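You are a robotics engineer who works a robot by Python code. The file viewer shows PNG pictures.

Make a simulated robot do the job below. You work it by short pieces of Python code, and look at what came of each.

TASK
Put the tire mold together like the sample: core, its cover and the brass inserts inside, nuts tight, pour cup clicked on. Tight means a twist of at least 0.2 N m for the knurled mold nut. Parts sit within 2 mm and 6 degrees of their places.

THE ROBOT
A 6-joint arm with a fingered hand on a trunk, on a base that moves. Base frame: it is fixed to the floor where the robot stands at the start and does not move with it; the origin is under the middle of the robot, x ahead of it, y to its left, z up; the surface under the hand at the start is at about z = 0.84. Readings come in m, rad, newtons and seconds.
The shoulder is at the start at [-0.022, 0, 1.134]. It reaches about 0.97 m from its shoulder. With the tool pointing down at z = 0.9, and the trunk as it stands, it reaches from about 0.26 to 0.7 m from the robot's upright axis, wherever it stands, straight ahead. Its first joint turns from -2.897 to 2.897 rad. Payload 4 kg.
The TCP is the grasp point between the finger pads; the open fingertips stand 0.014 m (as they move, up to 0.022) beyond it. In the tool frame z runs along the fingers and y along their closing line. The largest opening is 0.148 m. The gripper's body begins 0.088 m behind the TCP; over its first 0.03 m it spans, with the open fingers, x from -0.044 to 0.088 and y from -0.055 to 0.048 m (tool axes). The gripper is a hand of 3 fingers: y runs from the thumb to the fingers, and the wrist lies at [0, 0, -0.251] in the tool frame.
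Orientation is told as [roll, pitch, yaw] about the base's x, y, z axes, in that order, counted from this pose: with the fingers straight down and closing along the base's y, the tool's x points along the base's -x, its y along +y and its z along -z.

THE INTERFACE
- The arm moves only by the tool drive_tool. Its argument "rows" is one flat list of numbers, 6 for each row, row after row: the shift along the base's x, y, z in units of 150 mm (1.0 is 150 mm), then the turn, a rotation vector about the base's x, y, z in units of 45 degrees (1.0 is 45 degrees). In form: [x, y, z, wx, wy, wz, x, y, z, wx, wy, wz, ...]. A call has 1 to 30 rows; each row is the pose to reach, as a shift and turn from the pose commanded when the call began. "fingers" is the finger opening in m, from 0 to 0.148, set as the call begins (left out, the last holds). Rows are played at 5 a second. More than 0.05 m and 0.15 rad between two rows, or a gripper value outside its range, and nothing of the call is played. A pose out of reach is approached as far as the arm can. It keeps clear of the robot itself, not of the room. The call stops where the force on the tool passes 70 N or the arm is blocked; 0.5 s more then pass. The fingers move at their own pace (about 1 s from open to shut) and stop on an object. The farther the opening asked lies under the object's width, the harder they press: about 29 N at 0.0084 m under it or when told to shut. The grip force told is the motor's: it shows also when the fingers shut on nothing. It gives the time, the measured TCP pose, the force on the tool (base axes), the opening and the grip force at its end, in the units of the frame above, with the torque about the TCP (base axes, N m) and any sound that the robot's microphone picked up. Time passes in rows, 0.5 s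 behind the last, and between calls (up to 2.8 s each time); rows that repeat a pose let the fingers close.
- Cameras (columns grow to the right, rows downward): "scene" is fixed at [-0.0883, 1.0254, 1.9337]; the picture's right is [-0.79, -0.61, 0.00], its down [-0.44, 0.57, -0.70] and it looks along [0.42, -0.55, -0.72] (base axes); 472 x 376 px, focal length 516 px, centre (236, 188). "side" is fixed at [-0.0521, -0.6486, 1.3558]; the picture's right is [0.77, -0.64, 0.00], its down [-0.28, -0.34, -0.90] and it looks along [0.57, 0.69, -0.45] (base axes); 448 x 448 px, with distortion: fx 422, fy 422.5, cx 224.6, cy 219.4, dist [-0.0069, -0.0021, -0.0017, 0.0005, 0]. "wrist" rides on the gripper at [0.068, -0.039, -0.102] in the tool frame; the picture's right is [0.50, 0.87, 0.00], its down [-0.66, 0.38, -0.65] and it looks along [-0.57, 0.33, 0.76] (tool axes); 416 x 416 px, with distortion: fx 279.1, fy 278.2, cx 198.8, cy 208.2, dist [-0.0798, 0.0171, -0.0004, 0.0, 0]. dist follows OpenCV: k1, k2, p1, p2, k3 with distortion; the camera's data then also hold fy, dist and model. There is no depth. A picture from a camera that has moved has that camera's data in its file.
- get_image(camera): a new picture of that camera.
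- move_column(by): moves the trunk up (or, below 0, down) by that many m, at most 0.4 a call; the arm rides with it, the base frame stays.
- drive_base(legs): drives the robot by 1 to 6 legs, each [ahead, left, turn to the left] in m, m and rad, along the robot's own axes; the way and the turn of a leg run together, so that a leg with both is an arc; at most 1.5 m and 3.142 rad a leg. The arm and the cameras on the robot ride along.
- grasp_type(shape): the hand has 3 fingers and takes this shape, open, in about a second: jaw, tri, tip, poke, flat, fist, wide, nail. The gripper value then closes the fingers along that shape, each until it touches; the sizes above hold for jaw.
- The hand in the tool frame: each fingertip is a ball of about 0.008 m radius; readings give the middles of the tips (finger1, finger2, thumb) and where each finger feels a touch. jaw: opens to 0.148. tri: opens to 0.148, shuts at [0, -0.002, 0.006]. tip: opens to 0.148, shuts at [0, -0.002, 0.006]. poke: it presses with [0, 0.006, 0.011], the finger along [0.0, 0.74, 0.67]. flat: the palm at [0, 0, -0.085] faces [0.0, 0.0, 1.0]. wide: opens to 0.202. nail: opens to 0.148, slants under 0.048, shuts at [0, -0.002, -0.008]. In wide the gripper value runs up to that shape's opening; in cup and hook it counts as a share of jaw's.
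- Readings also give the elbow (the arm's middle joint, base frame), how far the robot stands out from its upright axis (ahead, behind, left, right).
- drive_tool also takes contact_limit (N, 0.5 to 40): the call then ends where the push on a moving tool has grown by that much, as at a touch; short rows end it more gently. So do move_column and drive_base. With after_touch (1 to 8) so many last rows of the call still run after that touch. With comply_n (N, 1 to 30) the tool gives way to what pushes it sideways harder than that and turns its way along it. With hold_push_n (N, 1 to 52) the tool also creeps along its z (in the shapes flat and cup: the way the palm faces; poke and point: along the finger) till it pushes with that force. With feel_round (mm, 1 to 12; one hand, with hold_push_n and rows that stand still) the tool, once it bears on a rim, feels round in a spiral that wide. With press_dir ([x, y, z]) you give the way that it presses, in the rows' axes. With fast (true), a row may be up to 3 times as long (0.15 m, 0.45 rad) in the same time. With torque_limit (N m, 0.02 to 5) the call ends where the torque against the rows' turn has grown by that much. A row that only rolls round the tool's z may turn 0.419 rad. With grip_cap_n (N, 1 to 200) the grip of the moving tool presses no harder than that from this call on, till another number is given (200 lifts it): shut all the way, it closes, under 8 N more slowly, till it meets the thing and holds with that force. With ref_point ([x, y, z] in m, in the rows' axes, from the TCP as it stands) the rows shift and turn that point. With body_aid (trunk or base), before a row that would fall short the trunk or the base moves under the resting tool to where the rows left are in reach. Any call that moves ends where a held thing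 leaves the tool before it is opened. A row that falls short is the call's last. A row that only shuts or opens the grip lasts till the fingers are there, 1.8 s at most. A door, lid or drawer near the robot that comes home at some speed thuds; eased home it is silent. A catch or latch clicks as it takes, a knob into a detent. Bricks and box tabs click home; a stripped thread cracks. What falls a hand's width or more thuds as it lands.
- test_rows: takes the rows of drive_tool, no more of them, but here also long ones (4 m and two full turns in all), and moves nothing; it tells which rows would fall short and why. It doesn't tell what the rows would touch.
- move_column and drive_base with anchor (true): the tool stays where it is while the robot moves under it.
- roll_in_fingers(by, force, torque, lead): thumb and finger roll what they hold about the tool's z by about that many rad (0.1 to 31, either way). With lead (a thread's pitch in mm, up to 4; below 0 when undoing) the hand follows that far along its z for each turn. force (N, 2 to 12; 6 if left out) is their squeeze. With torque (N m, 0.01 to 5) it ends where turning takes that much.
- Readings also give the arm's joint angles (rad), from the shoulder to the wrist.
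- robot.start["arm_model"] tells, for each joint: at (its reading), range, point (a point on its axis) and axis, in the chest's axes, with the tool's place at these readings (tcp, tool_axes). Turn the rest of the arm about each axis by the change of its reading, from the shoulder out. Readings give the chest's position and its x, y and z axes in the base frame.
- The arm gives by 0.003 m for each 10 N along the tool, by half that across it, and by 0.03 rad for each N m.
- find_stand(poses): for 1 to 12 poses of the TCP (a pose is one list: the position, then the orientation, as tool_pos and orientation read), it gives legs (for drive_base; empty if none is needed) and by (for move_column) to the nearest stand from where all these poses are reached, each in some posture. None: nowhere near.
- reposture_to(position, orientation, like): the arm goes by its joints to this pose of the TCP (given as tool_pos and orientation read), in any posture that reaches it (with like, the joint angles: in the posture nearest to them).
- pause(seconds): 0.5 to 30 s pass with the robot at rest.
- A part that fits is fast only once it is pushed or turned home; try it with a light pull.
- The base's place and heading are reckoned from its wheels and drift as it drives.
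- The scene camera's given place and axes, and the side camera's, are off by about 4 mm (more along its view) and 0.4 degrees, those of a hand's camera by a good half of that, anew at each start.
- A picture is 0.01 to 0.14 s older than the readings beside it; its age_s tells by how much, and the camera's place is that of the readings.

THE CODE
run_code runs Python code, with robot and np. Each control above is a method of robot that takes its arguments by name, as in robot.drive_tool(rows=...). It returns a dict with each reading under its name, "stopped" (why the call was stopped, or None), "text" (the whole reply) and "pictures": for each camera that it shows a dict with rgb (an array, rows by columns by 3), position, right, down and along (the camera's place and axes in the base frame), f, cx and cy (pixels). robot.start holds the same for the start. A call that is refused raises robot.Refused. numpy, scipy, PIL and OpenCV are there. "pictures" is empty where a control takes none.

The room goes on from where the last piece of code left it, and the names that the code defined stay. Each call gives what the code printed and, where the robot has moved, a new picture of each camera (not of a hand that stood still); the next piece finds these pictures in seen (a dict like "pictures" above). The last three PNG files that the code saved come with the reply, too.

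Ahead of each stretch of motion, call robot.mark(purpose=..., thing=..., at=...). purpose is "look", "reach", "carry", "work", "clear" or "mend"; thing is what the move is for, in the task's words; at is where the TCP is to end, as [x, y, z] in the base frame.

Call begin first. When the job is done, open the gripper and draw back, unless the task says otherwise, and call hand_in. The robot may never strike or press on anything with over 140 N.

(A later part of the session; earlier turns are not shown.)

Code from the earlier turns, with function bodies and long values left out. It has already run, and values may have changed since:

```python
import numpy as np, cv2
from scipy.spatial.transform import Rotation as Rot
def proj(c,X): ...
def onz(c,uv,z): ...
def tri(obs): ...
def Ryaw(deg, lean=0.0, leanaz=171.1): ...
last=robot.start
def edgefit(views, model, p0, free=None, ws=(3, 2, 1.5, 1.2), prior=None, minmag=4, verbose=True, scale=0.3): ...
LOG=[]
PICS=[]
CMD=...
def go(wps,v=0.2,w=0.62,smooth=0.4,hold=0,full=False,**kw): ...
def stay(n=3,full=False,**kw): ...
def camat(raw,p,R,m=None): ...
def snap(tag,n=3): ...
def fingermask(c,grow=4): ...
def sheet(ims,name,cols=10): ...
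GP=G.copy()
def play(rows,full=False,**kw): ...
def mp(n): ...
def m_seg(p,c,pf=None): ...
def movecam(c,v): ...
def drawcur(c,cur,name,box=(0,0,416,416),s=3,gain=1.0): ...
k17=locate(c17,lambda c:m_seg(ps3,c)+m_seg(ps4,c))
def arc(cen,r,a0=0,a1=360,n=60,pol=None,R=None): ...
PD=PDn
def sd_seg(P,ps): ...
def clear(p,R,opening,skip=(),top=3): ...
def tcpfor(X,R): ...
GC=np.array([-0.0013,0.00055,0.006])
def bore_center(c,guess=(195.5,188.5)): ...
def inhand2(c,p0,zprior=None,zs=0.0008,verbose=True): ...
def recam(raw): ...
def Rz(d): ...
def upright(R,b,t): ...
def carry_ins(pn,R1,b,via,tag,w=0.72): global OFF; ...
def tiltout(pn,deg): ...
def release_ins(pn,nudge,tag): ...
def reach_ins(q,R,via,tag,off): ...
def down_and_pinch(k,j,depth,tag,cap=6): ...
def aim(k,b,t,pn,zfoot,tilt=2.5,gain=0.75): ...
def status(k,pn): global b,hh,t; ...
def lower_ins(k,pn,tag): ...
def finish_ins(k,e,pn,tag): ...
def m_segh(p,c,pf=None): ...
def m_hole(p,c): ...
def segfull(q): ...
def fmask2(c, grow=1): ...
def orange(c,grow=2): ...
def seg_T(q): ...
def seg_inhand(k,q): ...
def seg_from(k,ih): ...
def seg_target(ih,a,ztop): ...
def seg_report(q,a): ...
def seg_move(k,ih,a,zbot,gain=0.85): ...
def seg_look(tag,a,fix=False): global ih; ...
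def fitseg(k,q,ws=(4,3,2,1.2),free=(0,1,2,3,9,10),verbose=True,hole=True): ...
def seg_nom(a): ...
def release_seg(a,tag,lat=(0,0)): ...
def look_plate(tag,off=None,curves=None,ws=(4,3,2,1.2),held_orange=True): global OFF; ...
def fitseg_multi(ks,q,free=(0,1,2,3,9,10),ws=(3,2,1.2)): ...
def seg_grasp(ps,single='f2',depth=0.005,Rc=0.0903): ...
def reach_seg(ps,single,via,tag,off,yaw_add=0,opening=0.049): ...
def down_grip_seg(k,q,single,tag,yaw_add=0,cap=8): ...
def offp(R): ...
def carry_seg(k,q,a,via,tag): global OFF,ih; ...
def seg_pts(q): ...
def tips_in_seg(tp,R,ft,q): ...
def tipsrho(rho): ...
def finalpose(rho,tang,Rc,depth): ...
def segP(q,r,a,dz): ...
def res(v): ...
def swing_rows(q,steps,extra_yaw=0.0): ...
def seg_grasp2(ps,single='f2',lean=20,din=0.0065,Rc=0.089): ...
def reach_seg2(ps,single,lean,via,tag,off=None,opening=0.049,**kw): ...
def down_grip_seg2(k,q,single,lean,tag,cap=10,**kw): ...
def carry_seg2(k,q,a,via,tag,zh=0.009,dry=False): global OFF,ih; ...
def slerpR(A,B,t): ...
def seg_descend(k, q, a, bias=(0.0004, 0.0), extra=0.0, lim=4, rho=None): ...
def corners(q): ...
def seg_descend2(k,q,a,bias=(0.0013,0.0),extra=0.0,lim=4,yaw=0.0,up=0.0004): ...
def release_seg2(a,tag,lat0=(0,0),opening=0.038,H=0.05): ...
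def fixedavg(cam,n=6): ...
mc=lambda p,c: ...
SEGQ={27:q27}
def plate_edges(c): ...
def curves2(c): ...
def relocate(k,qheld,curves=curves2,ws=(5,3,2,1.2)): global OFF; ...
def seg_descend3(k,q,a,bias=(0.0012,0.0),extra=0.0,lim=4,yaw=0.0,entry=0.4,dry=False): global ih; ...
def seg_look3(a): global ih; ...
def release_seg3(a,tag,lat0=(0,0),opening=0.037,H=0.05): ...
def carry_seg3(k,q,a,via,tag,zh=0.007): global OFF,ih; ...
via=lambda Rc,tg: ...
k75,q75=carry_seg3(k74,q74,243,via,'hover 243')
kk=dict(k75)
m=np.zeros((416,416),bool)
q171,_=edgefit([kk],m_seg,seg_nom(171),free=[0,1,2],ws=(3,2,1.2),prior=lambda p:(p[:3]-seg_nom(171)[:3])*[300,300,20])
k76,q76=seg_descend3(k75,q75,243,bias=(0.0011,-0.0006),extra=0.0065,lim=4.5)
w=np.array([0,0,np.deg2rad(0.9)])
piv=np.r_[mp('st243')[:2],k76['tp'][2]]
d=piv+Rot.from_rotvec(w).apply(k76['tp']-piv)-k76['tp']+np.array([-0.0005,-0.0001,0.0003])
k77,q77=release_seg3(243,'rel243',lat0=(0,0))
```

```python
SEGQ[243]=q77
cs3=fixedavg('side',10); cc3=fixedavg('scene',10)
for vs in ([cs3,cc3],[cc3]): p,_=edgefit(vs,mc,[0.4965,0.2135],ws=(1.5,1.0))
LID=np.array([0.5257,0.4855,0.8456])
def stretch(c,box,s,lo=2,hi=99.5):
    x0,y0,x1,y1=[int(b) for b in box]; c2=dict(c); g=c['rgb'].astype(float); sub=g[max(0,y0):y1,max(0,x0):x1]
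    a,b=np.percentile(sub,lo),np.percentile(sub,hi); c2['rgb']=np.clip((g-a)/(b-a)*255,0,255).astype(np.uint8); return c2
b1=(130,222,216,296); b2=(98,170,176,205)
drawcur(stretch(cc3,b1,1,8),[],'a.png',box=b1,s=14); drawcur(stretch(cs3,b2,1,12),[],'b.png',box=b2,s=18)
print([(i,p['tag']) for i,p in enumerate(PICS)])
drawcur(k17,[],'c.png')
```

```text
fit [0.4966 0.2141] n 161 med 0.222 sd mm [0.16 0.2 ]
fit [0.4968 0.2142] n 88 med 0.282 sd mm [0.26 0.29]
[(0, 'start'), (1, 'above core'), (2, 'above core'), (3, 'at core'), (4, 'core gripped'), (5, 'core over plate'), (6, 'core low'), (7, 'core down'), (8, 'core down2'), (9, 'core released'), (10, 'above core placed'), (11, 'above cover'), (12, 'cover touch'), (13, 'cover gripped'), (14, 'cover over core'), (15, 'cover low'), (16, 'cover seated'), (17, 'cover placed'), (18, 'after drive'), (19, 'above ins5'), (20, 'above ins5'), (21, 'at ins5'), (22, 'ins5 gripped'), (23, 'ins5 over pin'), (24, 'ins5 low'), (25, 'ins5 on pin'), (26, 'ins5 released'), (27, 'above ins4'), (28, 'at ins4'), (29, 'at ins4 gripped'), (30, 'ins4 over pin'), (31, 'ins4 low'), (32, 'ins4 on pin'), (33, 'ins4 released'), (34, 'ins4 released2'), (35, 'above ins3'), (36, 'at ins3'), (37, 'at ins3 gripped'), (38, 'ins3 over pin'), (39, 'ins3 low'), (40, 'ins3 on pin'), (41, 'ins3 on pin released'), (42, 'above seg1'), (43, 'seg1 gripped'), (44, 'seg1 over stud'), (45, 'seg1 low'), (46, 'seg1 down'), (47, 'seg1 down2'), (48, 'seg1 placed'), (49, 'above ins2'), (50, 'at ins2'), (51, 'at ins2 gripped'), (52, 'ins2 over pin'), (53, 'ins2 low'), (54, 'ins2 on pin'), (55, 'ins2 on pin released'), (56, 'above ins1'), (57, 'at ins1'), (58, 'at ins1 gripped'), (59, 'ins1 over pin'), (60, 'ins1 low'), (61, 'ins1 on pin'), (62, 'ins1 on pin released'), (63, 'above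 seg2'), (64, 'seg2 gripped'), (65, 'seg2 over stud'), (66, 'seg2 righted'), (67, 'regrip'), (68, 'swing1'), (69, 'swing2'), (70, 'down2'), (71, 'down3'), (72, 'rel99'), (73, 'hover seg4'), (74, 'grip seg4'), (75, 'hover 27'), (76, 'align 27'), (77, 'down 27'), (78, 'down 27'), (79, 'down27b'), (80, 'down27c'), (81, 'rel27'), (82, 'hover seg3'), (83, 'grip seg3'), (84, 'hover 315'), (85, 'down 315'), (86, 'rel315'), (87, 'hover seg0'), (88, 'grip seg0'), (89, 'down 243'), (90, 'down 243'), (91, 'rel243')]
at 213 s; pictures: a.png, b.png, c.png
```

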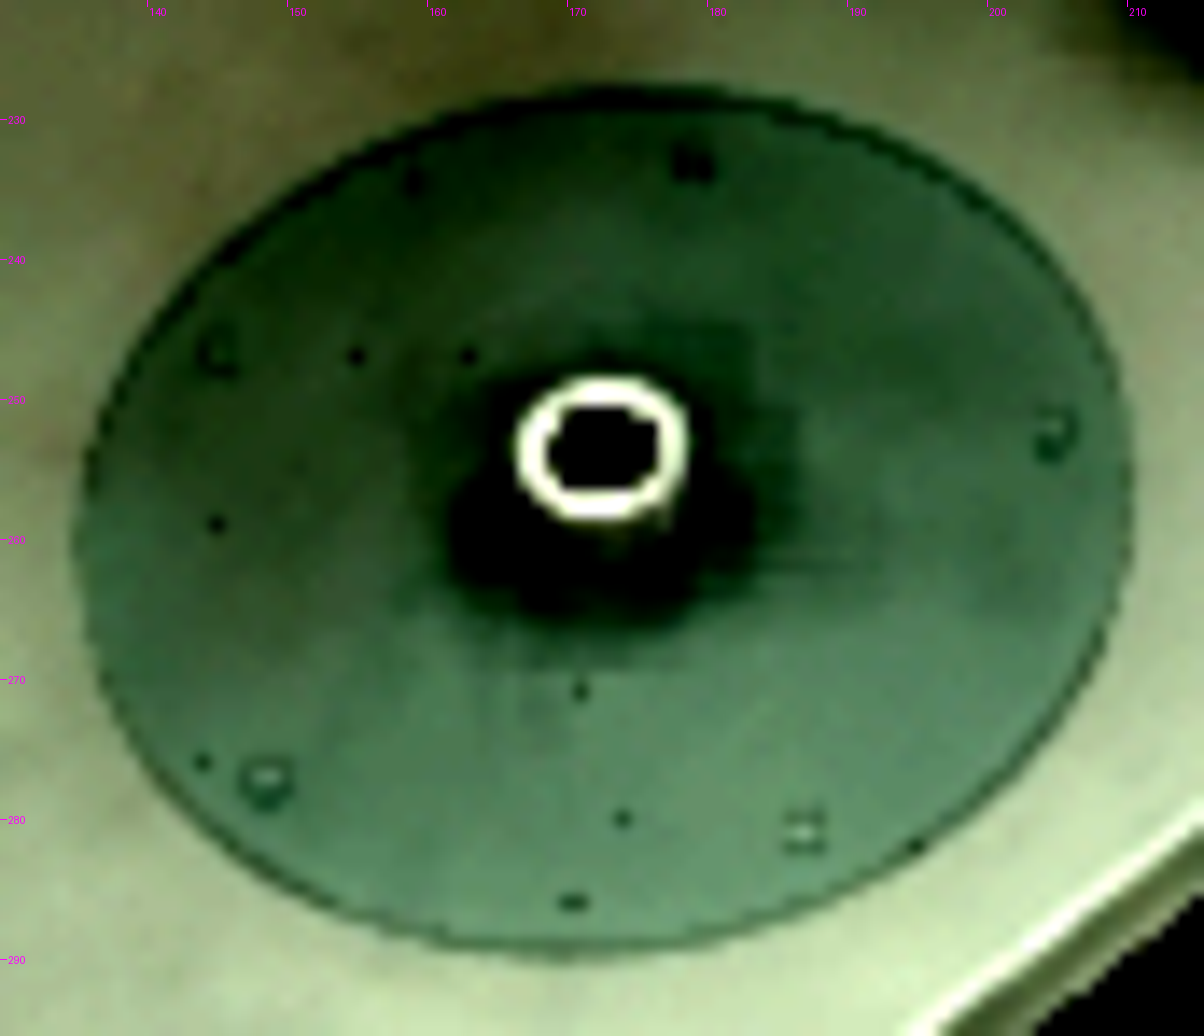

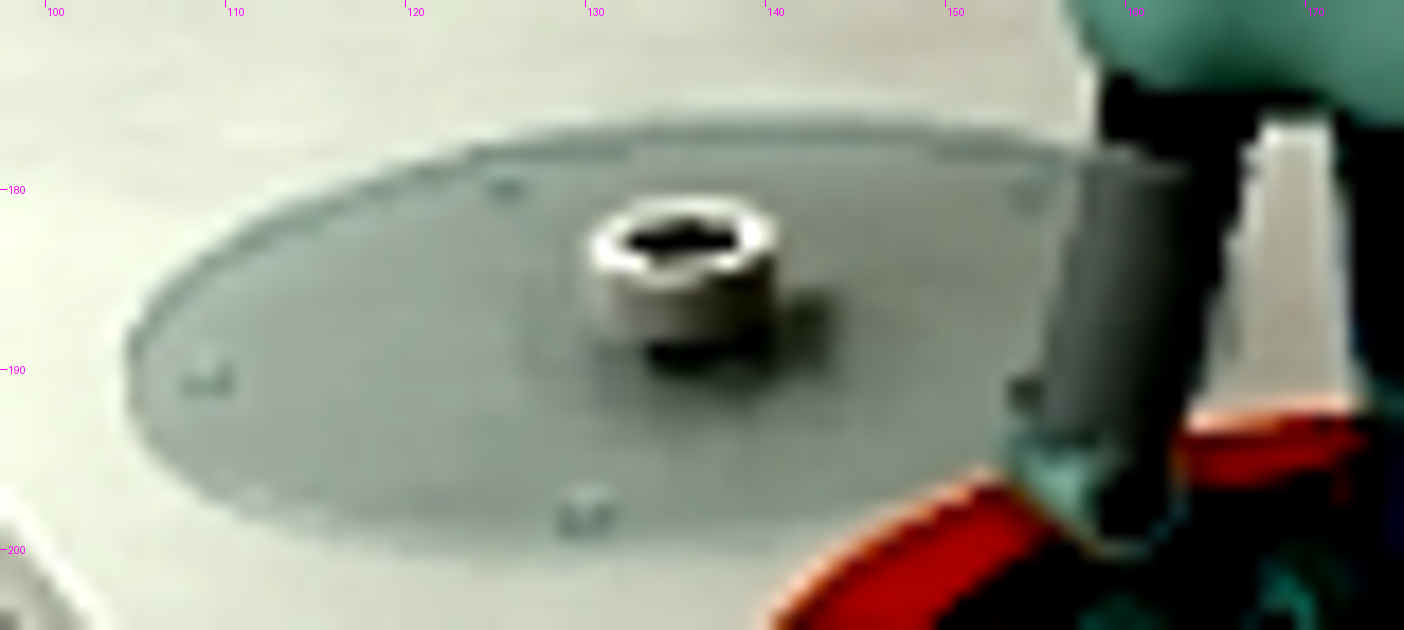

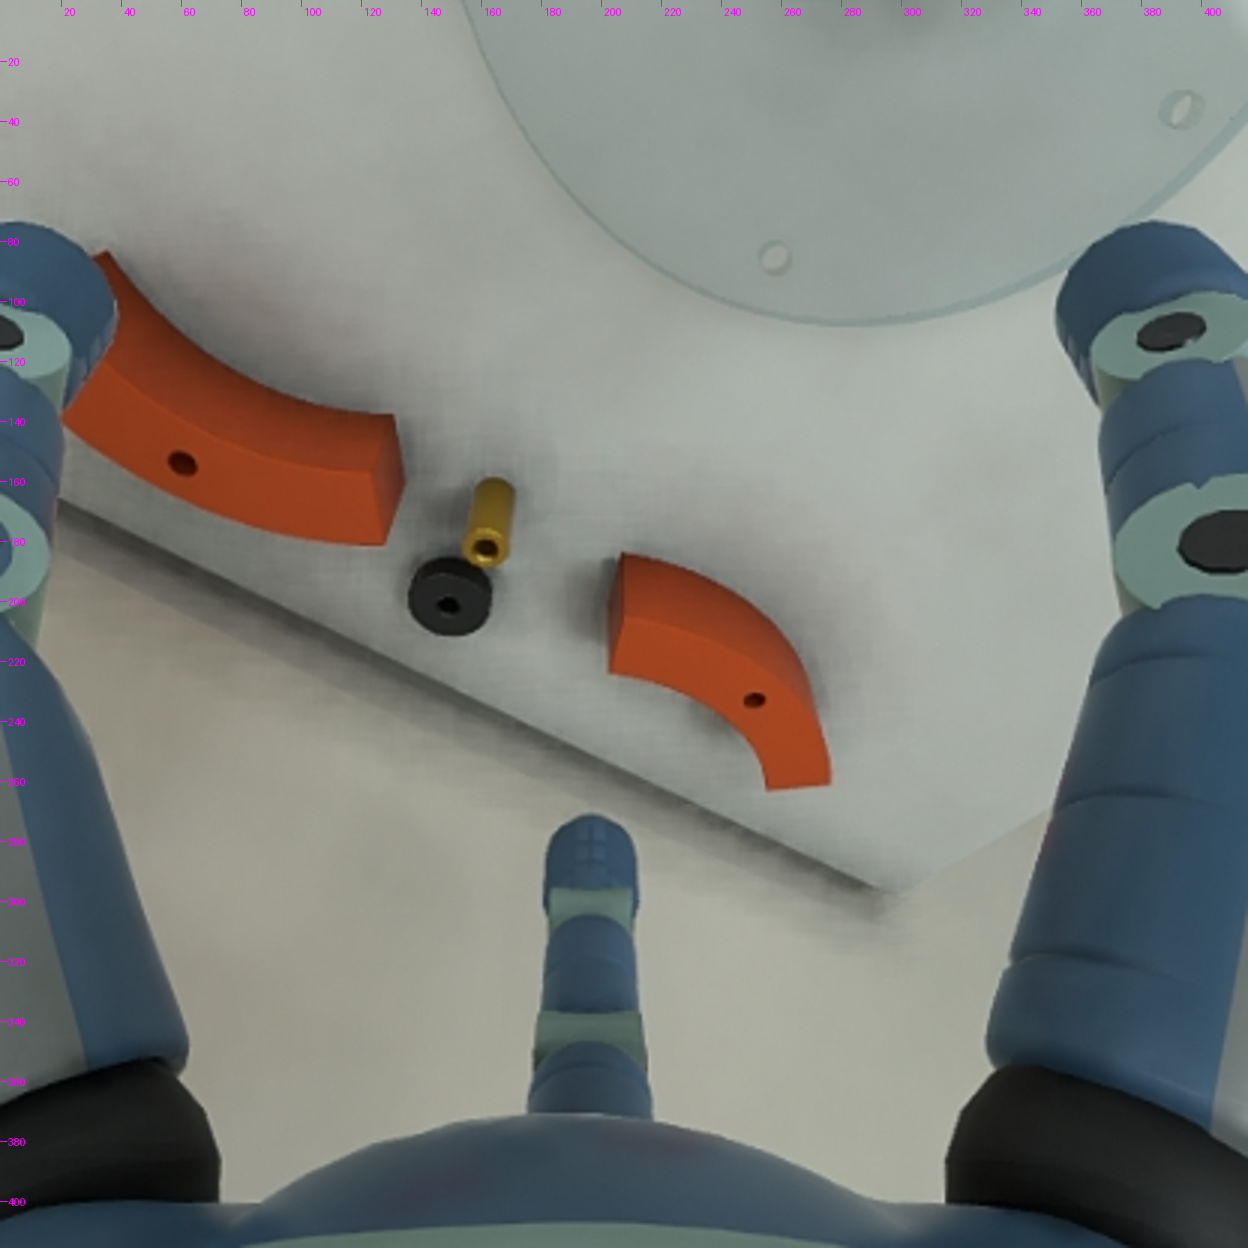

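```python
PD[0],PD[1]=0.4965,0.2138
hs=[(178.8,233),(204.7,252.2),(186.7,280.8),(148.5,277.3),(145,246.5)]
H=np.array([np.ravel(onz(cc3,uv,0.8435)) for uv in hs]); c0=H.mean(0); print(c0,np.round(np.hypot(*(H-c0)[:,:2].T),4),np.round(np.rad2deg(np.arctan2((H-c0)[:,1],(H-c0)[:,0]))%72,1))
H2=np.array([np.ravel(onz(cs3,uv,0.8435)) for uv in [(125.6,180),(154.6,180.6),(130,198.3),(109,190.5)]]); print(np.round(np.hypot(*(H2-c0)[:,:2].T),4),np.round(np.rad2deg(np.arctan2((H2-c0)[:,1],(H2-c0)[:,0]))%72,1))
H3=np.array([np.ravel(onz(k17,uv,0.8435)) for uv in [(258,85.3),(393.3,35.5)]]); print(H3,np.round(np.hypot(*(H3-c0)[:,:2].T),4),np.round(np.rad2deg(np.arctan2((H3-c0)[:,1],(H3-c0)[:,0]))%72,1))
print(tri([(cc3,(172.3,253.3)),(cs3,(135.5,182.8))]))
for r in LOG[:22]:
    f=np.array(r['fingertips']); print(r['time'],r.get('shape'),np.round(r['tool_pos'],3),'rho',np.round(np.hypot(f[:,0],f[:,1])*1000,1),'z',np.round(f[:,2]*1000,1),'grip',r['grip_force'],'F',r['ft_force'])
```

```text
[0.5255 0.4867 0.8435] [0.0817 0.0837 0.0825 0.0831 0.084 ] [13.  13.3 13.2 13.4 12.9]
[0.0813 0.0799 0.0837 0.0831] [13.1 10.8 13.1 12.7]
[[0.6069 0.5051 0.8435]
 [0.5328 0.5689 0.8435]] [0.0834 0.0825] [12.8 12.9]
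(array([0.5259, 0.4861, 0.8602]), [array([0., 0.]), array([ 0., -0.])])
1.9 jaw [ 0.378 -0.158  0.926] rho [70.1 70.8 70.5] z [5.9 6.2 5.8] grip 0.0 F [0.1, -0.1, -0.4]
2.4 jaw [ 0.378 -0.158  0.927] rho [70.1 70.8 70.5] z [5.9 6.2 5.8] grip 0.1 F [-0.5, 0.9, -0.1]
2.9 jaw [ 0.378 -0.158  0.927] rho [70.1 70.8 70.5] z [5.9 6.2 5.8] grip 0.1 F [0.3, -0.6, -0.4]
3.4 jaw [ 0.378 -0.158  0.927] rho [70.1 70.8 70.5] z [5.9 6.2 5.8] grip 0.0 F [0.0, 0.6, 0.3]
5.0 jaw [ 0.378 -0.16   0.861] rho [70.1 70.8 70.5] z [5.9 6.2 5.8] grip 0.1 F [0.3, 0.1, 0.4]
6.6 jaw [ 0.377 -0.16   0.861] rho [59.1 59.  62.5] z [6.2 4.6 7.1] grip 12.1 F [0.2, 0.1, 0.5]
10.0 jaw [0.495 0.212 0.946] rho [60.1 58.6 62.5] z [5.9 5.3 7.1] grip 12.5 F [-0.2, 0.2, -1.3]
11.4 jaw [0.499 0.214 0.893] rho [60.1 58.6 62.5] z [5.9 5.3 7.1] grip 12.0 F [0.2, 0.1, -0.5]
13.2 jaw [0.498 0.214 0.878] rho [60.1 56.9 61.4] z [5.9 6.4 7.3] grip 12.0 F [-3.5, 0.0, -0.5]
14.5 jaw [0.498 0.214 0.878] rho [60.2 58.2 61.4] z [6.1 6.4 7.3] grip 12.0 F [-4.4, 0.2, 1.0]
15.6 jaw [0.499 0.213 0.88 ] rho [66.  62.  66.9] z [6.6 6.1 7.2] grip 0.0 F [-0.7, -0.4, 0.4]
17.3 jaw [0.491 0.189 0.956] rho [65.  65.7 65.9] z [5.1 6.2 5.8] grip 0.0 F [-0.4, -1.1, 1.0]
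18.2 nail [0.491 0.189 0.955] rho [80.6 82.  82.9] z [6.7 6.3 5.9] grip 0.0 F [0.3, 0.5, -0.2]
20.3 nail [0.412 0.029 0.893] rho [22.  21.5 26. ] z [-7.8 -8.  -8.2] grip 0.1 F [-0.5, -0.6, 1.2]
21.7 nail [0.414 0.028 0.858] rho [20.8 20.5 20.4] z [-8.1 -8.4 -8.1] grip 0.1 F [0.5, -0.4, 0.0]
23.5 nail [0.413 0.031 0.85 ] rho [20.8 20.5 20.4] z [-8.1 -8.4 -8.1] grip 0.1 F [0.5, -0.7, 0.7]
24.7 nail [0.412 0.03  0.849] rho [13.2 12.4 12.9] z [-8.5 -9.3 -9.1] grip 5.6 F [-0.3, 0.4, 0.1]
27.6 nail [0.5   0.213 0.917] rho [11.8 12.4 13. ] z [-7.6 -9.3 -7.8] grip 7.9 F [-0.8, 0.2, -0.1]
28.9 nail [0.494 0.213 0.888] rho [12.2 12.4 13. ] z [-8.8 -9.3 -7.8] grip 7.8 F [0.2, 0.5, -0.9]
30.9 nail [0.496 0.213 0.881] rho [12.3 12.4 13.2] z [-9.3 -9.3 -8.9] grip 8.0 F [0.8, 0.1, 1.7]
32.4 nail [0.496 0.212 0.881] rho [19.9 18.4 20.9] z [-8.6 -8.6 -9. ] grip 0.1 F [0.6, 0.0, 0.5]
33.8 nail [0.512 0.202 0.958] rho [20.3 19.8 21.1] z [-8.4 -7.6 -7.9] grip 0.0 F [-0.4, 0.7, -0.9]
at 213 s; pictures: none, as the robot has not moved
```

```python
LQ=np.array([0.5257,0.4863,np.deg2rad(13.0),0.8456,0,0])
kref=k76; fm=fingermask(kref,3)
for yaw in range(-110,-38,6):
    R=Ryaw(yaw); tp=np.array([LQ[0],LQ[1],0.8456+0.014]); c=camat(kref['raw'],tp,R)
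    Hs=np.array([[LQ[0]+0.083*np.cos(LQ[2]+i*2*np.pi/5),LQ[1]+0.083*np.sin(LQ[2]+i*2*np.pi/5),0.8456] for i in range(5)]); uv=proj(c,Hs)
    vis=[(int(u),int(v)) for u,v in uv if 10<u<406 and 10<v<406 and fm[int(v)-6:int(v)+7,int(u)-6:int(u)+7].all()]
    print(yaw,vis,[ (int(u),int(v)) for u,v in uv if (int(u),int(v)) not in vis])
```

```text
-110 [(24, 81), (93, 242), (240, 266)] [(360, 165), (260, -30)]
-104 [(30, 62), (227, 268)] [(354, 179), (283, -20), (82, 234)]
-98 [(39, 44)] [(347, 192), (304, -6), (72, 225), (215, 270)]
-92 [(51, 26)] [(339, 204), (323, 8), (62, 215), (202, 271)]
-86 [(338, 25)] [(330, 215), (66, 9), (52, 205), (190, 271)]
-80 [(350, 43), (44, 193)] [(320, 224), (84, -6), (177, 270)]
-74 [(359, 62), (165, 269)] [(309, 233), (105, -19), (36, 180)]
-68 [(299, 241), (365, 80), (153, 266)] [(128, -30), (30, 166)]
-62 [(287, 248), (368, 99), (25, 151), (140, 263)] [(154, -37)]
-56 [(276, 254), (369, 116), (22, 134), (128, 259)] [(180, -41)]
-50 [(264, 259), (368, 133), (21, 117), (116, 254)] [(207, -41)]
-44 [(252, 263), (365, 150), (21, 99), (105, 248)] [(234, -38)]
at 213 s; pictures: none, as the robot has not moved
```

```python
R=Ryaw(-53); X=np.array([LQ[0],LQ[1],0.8456+0.0085]); g=X-R@GC-offp(R); tg=g+[0,0,0.03]
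robot.mark(purpose='reach',thing='mold lid',at=list(g))
go([(np.array([0.485,0.30,0.942]),slerpR(CMD[1],R,0.55)),(tg+[0,-0.006,0.022],R),(tg,None,0.05)],fingers=0.046,smooth=0.6,w=0.72)
c=snap('hover lid',5); c['mask']=fingermask(c,2); k78=movecam(c,np.r_[offp(R),0,0,0])
def lid_geom(p):
    R=Rot.from_rotvec([p[4],p[5],0]).as_matrix()@Rot.from_euler('z',p[2]).as_matrix(); return np.array([p[0],p[1],p[3]]),R
LD=np.array([0.098,0.005,0.0037,0.015,0.0135,0.009,0.083])  # rim r, thickness, hole r, collar r, collar h, collar inner r, hole circle
def m_lid(p,c,pf=None):
    D=p[6:] if len(p)>6 else LD; o,R=lid_geom(p); n=R[:,2]; out=[arc(o,D[0],n=120,R=R)]
    for i in range(5):
        a=i*2*np.pi/5; out.append(arc(o+R@np.array([D[6]*np.cos(a),D[6]*np.sin(a),0]),D[2],n=16,R=R))
    out.append(arc(o+n*D[4],D[3],n=40,R=R)); out.append(arc(o+n*D[4],D[5],n=30,R=R))
    return out
drawcur(k78,m_lid(LQ,k78),'a.png'); drawcur(k78,[],'b.png',box=(140,90,260,200),s=10)
```

```text
t 215.9 stop: None | pos [0.5234, 0.4812, 0.8924] ori [ -0.17   0.17 -52.94] F [-0.2, 0.2, -0.3] T [0.03, 0.01, 0.04] gap 0.0468 grip 0.0
    joints allow a turn about the tool's z of : [2.967, -2.793]
   cmd [0.5233 0.4821 0.8908] [  0.   0. -53.] best-cmd mm [ 0.4 -0.8  1.5]
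at 216 s; pictures: scene, wrist, side, a.png, b.png
```

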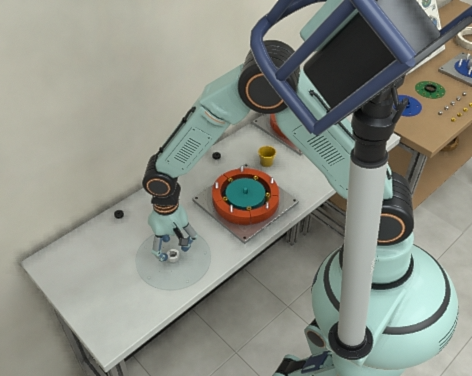

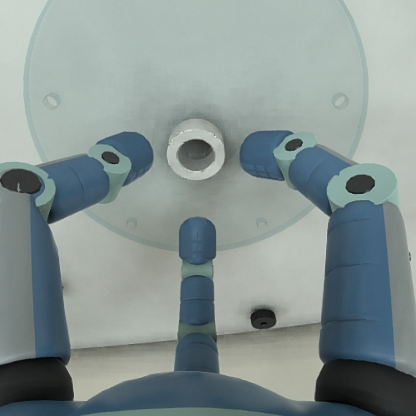

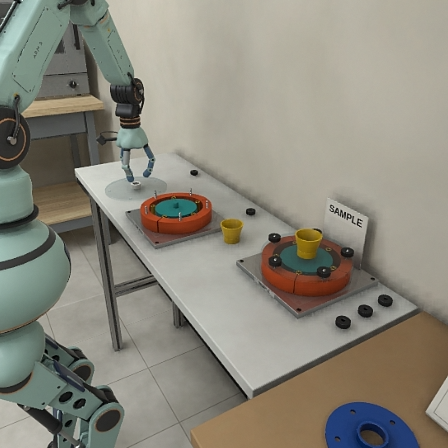

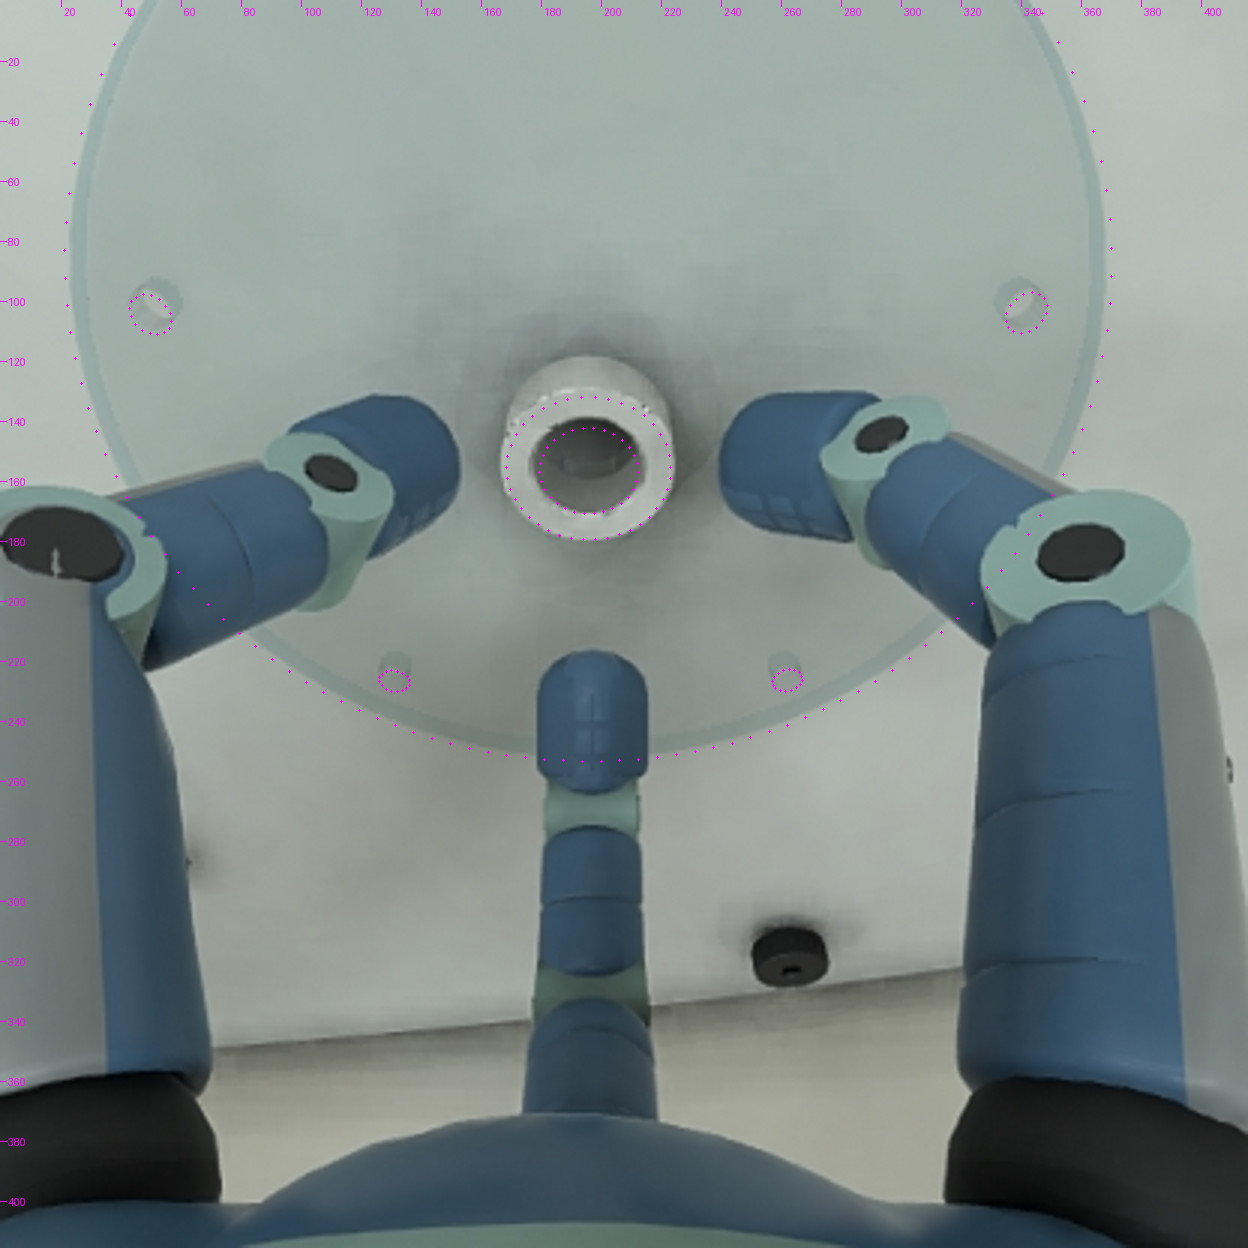

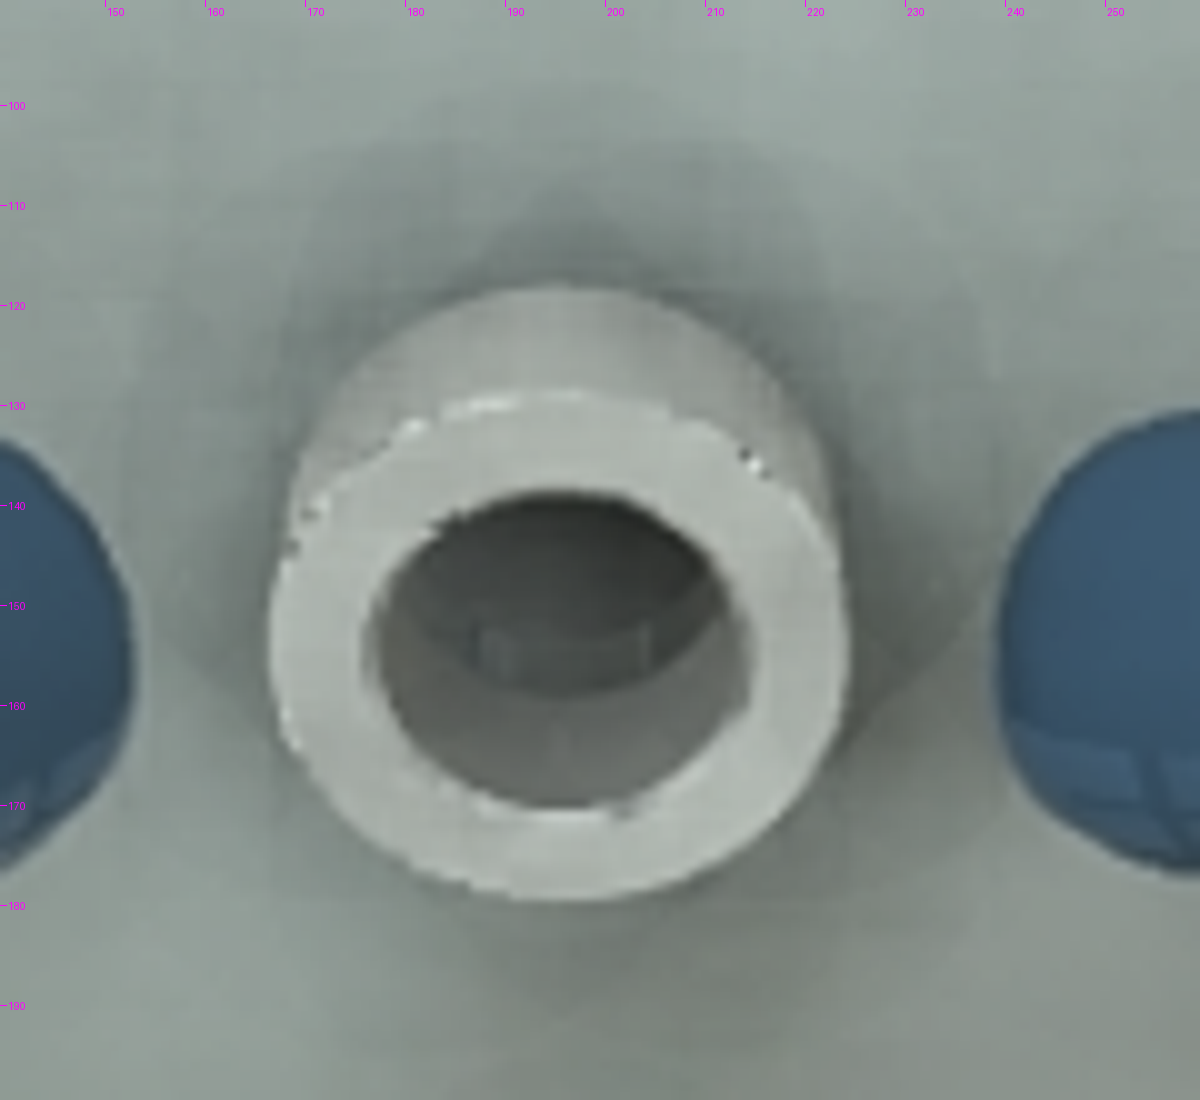

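```python
def m_lid(p,c,pf=None):
    D=p[6:] if len(p)>6 else LD; o,R=lid_geom(p); n=R[:,2]; out=[arc(o,D[0],n=120,R=R),arc(o-n*D[1],D[0],n=120,R=R)]
    for i in range(5):
        a=i*2*np.pi/5; hc=o+R@np.array([D[6]*np.cos(a),D[6]*np.sin(a),0]); out.append(arc(hc,D[2],n=20,R=R)); out.append(arc(hc-n*D[1],D[2],n=20,R=R))
    out.append(arc(o+n*D[4],D[3],n=40,R=R)); out.append(arc(o+n*D[4],D[5],n=30,R=R))
    of,Rf=lid_geom(p if pf is None else pf); cl=Rf.T@(c['position']-of); az=np.rad2deg(np.arctan2(cl[1],cl[0]))
    out.append(arc(o,D[7],az-65,az+65,14,R=R))
    return out
LD=np.array([0.097,0.005,0.0038,0.0156,0.0135,0.0098,0.083,0.0153])
p0=np.r_[LQ,LD]; p0[3]=0.8445; p0[0]-=0.0005
p,ob=edgefit([k78],m_lid,p0,free=[0,1,2,3,6,7,8,9,10,11,13],ws=(2.2,1.5,1.2,1.0),minmag=1.0)
LD=p[6:].copy(); lq78=p[:6].copy(); print(np.rad2deg(p[2]))
ims=[]
o,R=lid_geom(p)
for i in range(5):
    a=i*2*np.pi/5; u,v=proj(k78,o+R@np.array([0.083*np.cos(a),0.083*np.sin(a),0]))[0]
    if v>10: b=(u-24,v-24,u+24,v+24); b=(max(0,b[0]),)+b[1:]; ims.append(drawcur(stretch(k78,b,1,10),m_lid(p,k78),None,box=b,s=10))
b=(160,112,232,184); ims.append(drawcur(k78,m_lid(p,k78),None,box=b,s=7))
sheet(ims,'a.png',3)
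```

```text
fit [0.525  0.4865 0.2248 0.8454 0.     0.     0.0969 0.006  0.0038 0.0161 0.013  0.01   0.083  0.0159] n 358 med 0.11 sd mm [0.03 0.02 0.38 0.06 0.04 0.05 0.02 0.04 0.09 0.04 0.05]
12.877604666560611
at 216 s; pictures: a.png
```

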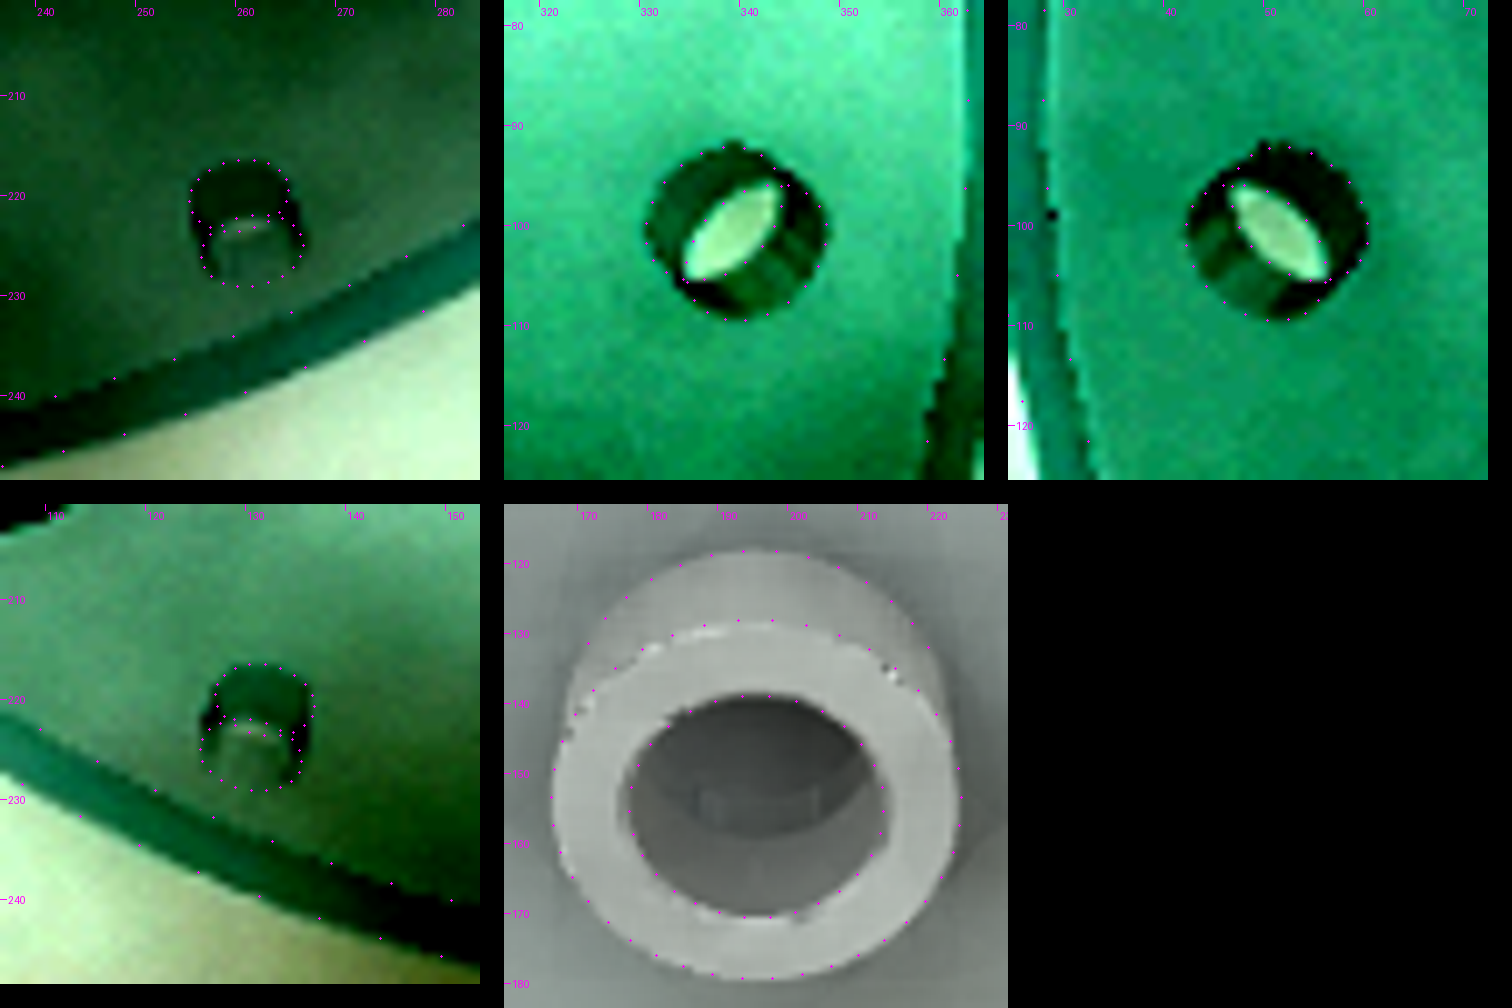

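```python
off=k78['tp']-CMD[0]; X=np.array([lq78[0],lq78[1],lq78[3]+0.008]); d=X-(k78['tp']+k78['tR']@GC); print(np.round(d*1000,1))
rows=np.array([np.r_[d[0],d[1],-z,0,0,0]/0.15 for z in np.r_[np.arange(0.004,-d[2]-0.002,0.005),-d[2]-0.001,-d[2]+0.0005,-d[2]+0.0015]])
play(rows,contact_limit=2.5)
stay(5,fingers=0.022,grip_cap_n=14); print(last['fingertips'])
def fitlid(k,q,ws=(3,2,1.2,1.0),free=(0,1,2,3,4,5),minmag=1.0,mask=None):
    k2=dict(k); k2['mask']=fingermask(k,3) if mask is None else mask
    return edgefit([k2],m_lid,q[:6],free=list(free),ws=ws,minmag=minmag)[0]
c=snap('lid gripped',4); k79=movecam(c,np.r_[off,0,0,0]); lq79=fitlid(k79,lq78,ws=(5,3,2,1.2))
def tips_in_lid(k,q):
    o,R=lid_geom(q); Q=(k['tp']+(np.array(last['fingertips'])+GC*[1,1,0])@k['tR'].T-o)@R; return np.round(np.c_[np.hypot(Q[:,0],Q[:,1]),Q[:,2]]*1000,1).tolist()
print(tips_in_lid(k79,lq79)); drawcur(k79,m_lid(lq79,k79),'a.png')
```

```text
[ -0.6   0.2 -30.7]
t 217.7 stop: None | pos [0.5221, 0.4837, 0.8622] ori [ -0.11   0.17 -52.94] F [-0.9, -0.1, 1.4] T [0.04, -0.01, 0.0] gap 0.047 grip 0.0
    touch : [[0.0254, 0.0159, 0.0151], None, None]
    joints allow a turn about the tool's z of : [2.967, -2.967]
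   cmd [0.5227 0.4823 0.8586] [  0.   0. -53.] best-cmd mm [0.1 0.5 3.4]
t 219.3 stop: None | pos [0.5227, 0.4814, 0.86] ori [ -0.29   0.23 -53.06] F [-0.2, -0.2, -0.2] T [0.01, 0.0, -0.05] gap 0.031 grip 9.5
    mean force : [-0.22, 0.29, 0.55]
    touch : [[0.0145, 0.0081, 0.0053], [-0.0133, 0.0086, 0.0053], [-0.001, -0.0159, 0.0064]]
    joints allow a turn about the tool's z of : [2.967, -2.967]
   cmd [0.5227 0.4823 0.8586] [  0.   0. -53.] best-cmd mm [ 0.3 -0.8  1.7]
[[0.0176, 0.0105, 0.0049], [-0.0188, 0.0104, 0.0049], [-0.0002, -0.0213, 0.0046]]
fit [ 0.5251  0.4867  0.2311  0.8447 -0.0001 -0.0026] n 305 med 0.112 sd mm [0.02 0.02 0.39 0.02 0.46 0.39]
[[20.3, 8.3], [21.5, 8.1], [21.5, 8.7]]
at 219 s; pictures: scene, wrist, side, a.png
```

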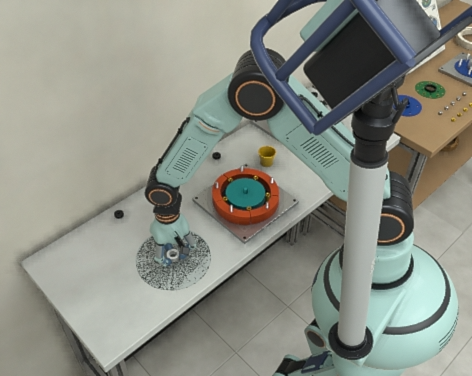

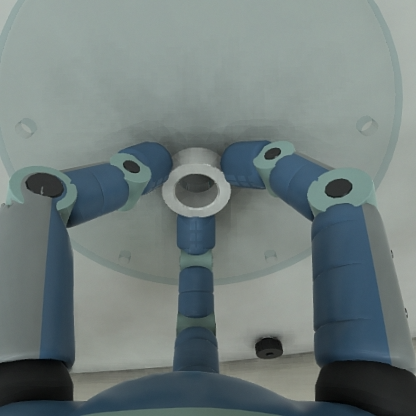

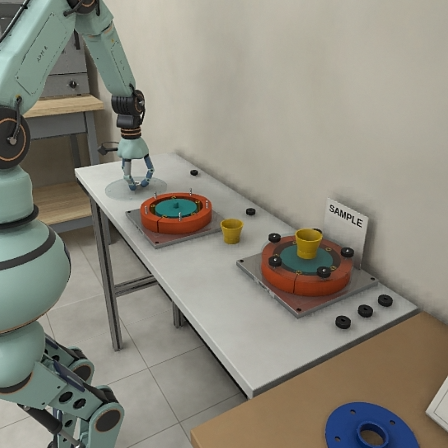

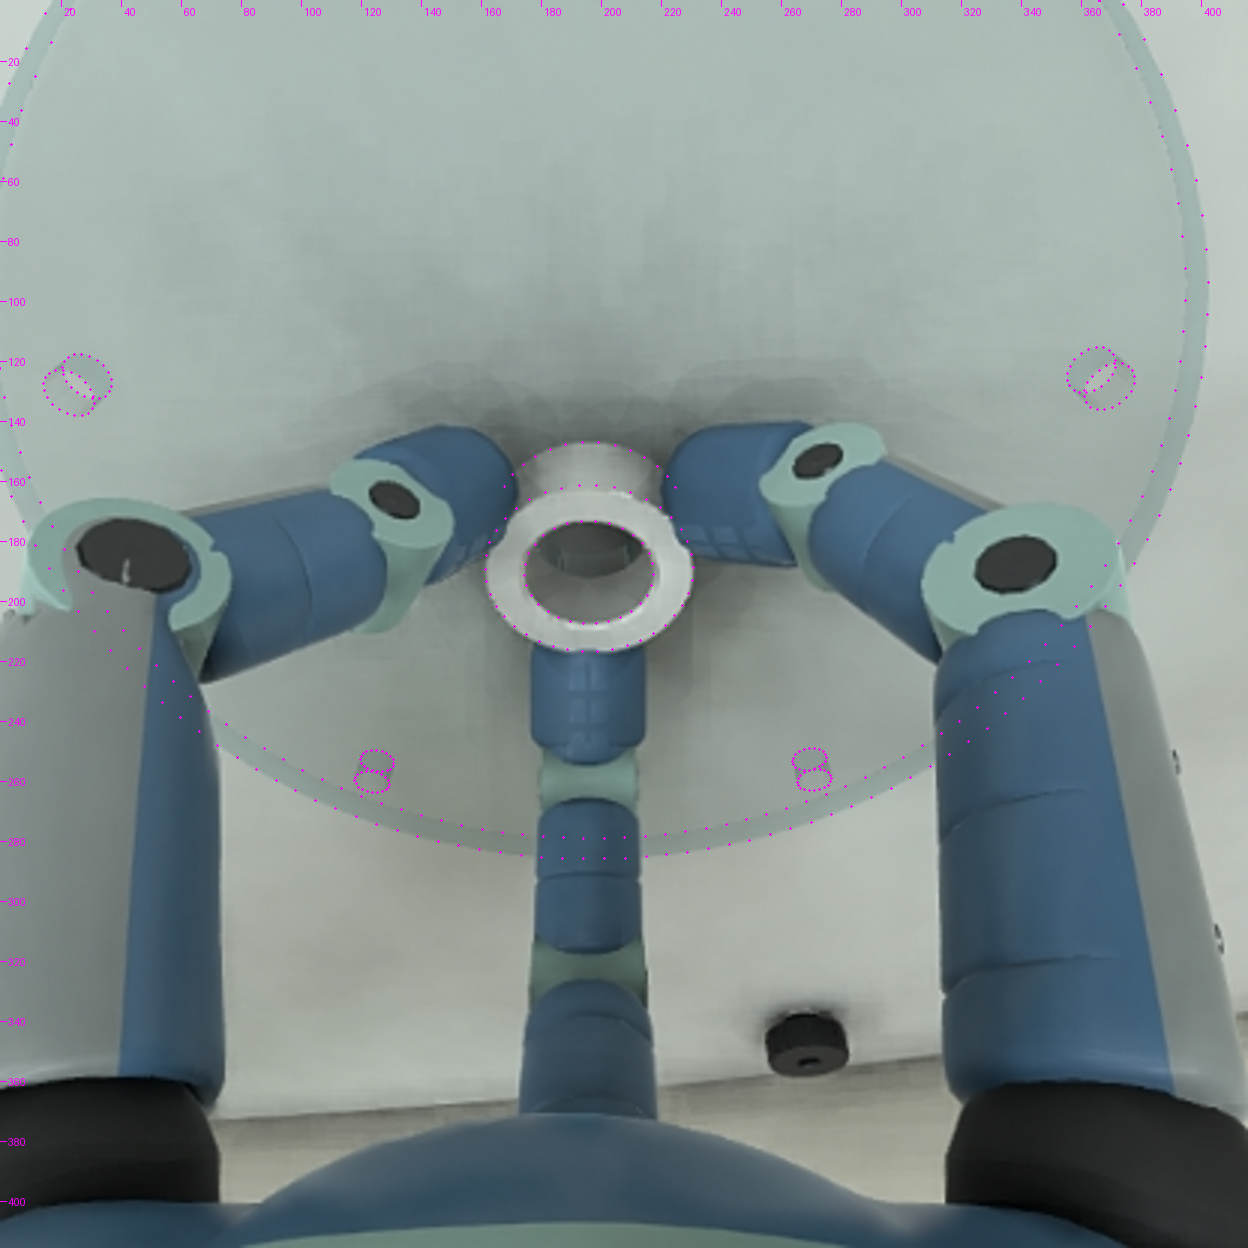

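```python
tgt=np.array([GP[0],GP[1],0.9])
robot.mark(purpose='carry',thing='mold lid',at=list(tgt))
rows=np.array([[0,0,z/0.15,0,0,0] for z in (0,0.001,0.004,0.008,0.011)])
play(rows,fingers=0.016,grip_cap_n=13); print(last['fingertips'])
c=snap('lid lifted',4); k80=movecam(c,np.r_[off,0,0,0]); q=lq79.copy(); q[3]+=0.0105; lq80=fitlid(k80,q,ws=(5,3,2,1.2))
print(tips_in_lid(k80,lq80),np.rad2deg(lq80[[2,4,5]])); drawcur(k80,m_lid(lq80,k80),'a.png')
```

```text
t 220.7 stop: None | pos [0.5215, 0.4822, 0.8702] ori [ -0.11   0.23 -52.94] F [1.3, 0.4, -2.2] T [0.01, 0.01, -0.02] gap 0.0311 grip 13.2
    touch : [[0.014, 0.0068, 0.0046], [-0.0136, 0.0077, 0.0054], [-0.0001, -0.0164, 0.0055]]
    joints allow a turn about the tool's z of : [2.967, -2.967]
   cmd [0.5227 0.4823 0.8696] [  0.   0. -53.] best-cmd mm [-0.8 -0.2  1.4]
[[0.0191, 0.0108, 0.0045], [-0.0174, 0.0111, 0.0053], [-0.0002, -0.0213, 0.0046]]
fit [ 0.5249  0.4868  0.2417  0.8557 -0.0023  0.0034] n 249 med 0.25 sd mm [0.03 0.03 0.64 0.03 0.52 0.51]
[[21.6, 8.8], [20.9, 7.9], [21.4, 8.6]] [13.8482 -0.1319  0.1945]
at 221 s; pictures: scene, wrist, side, a.png
```

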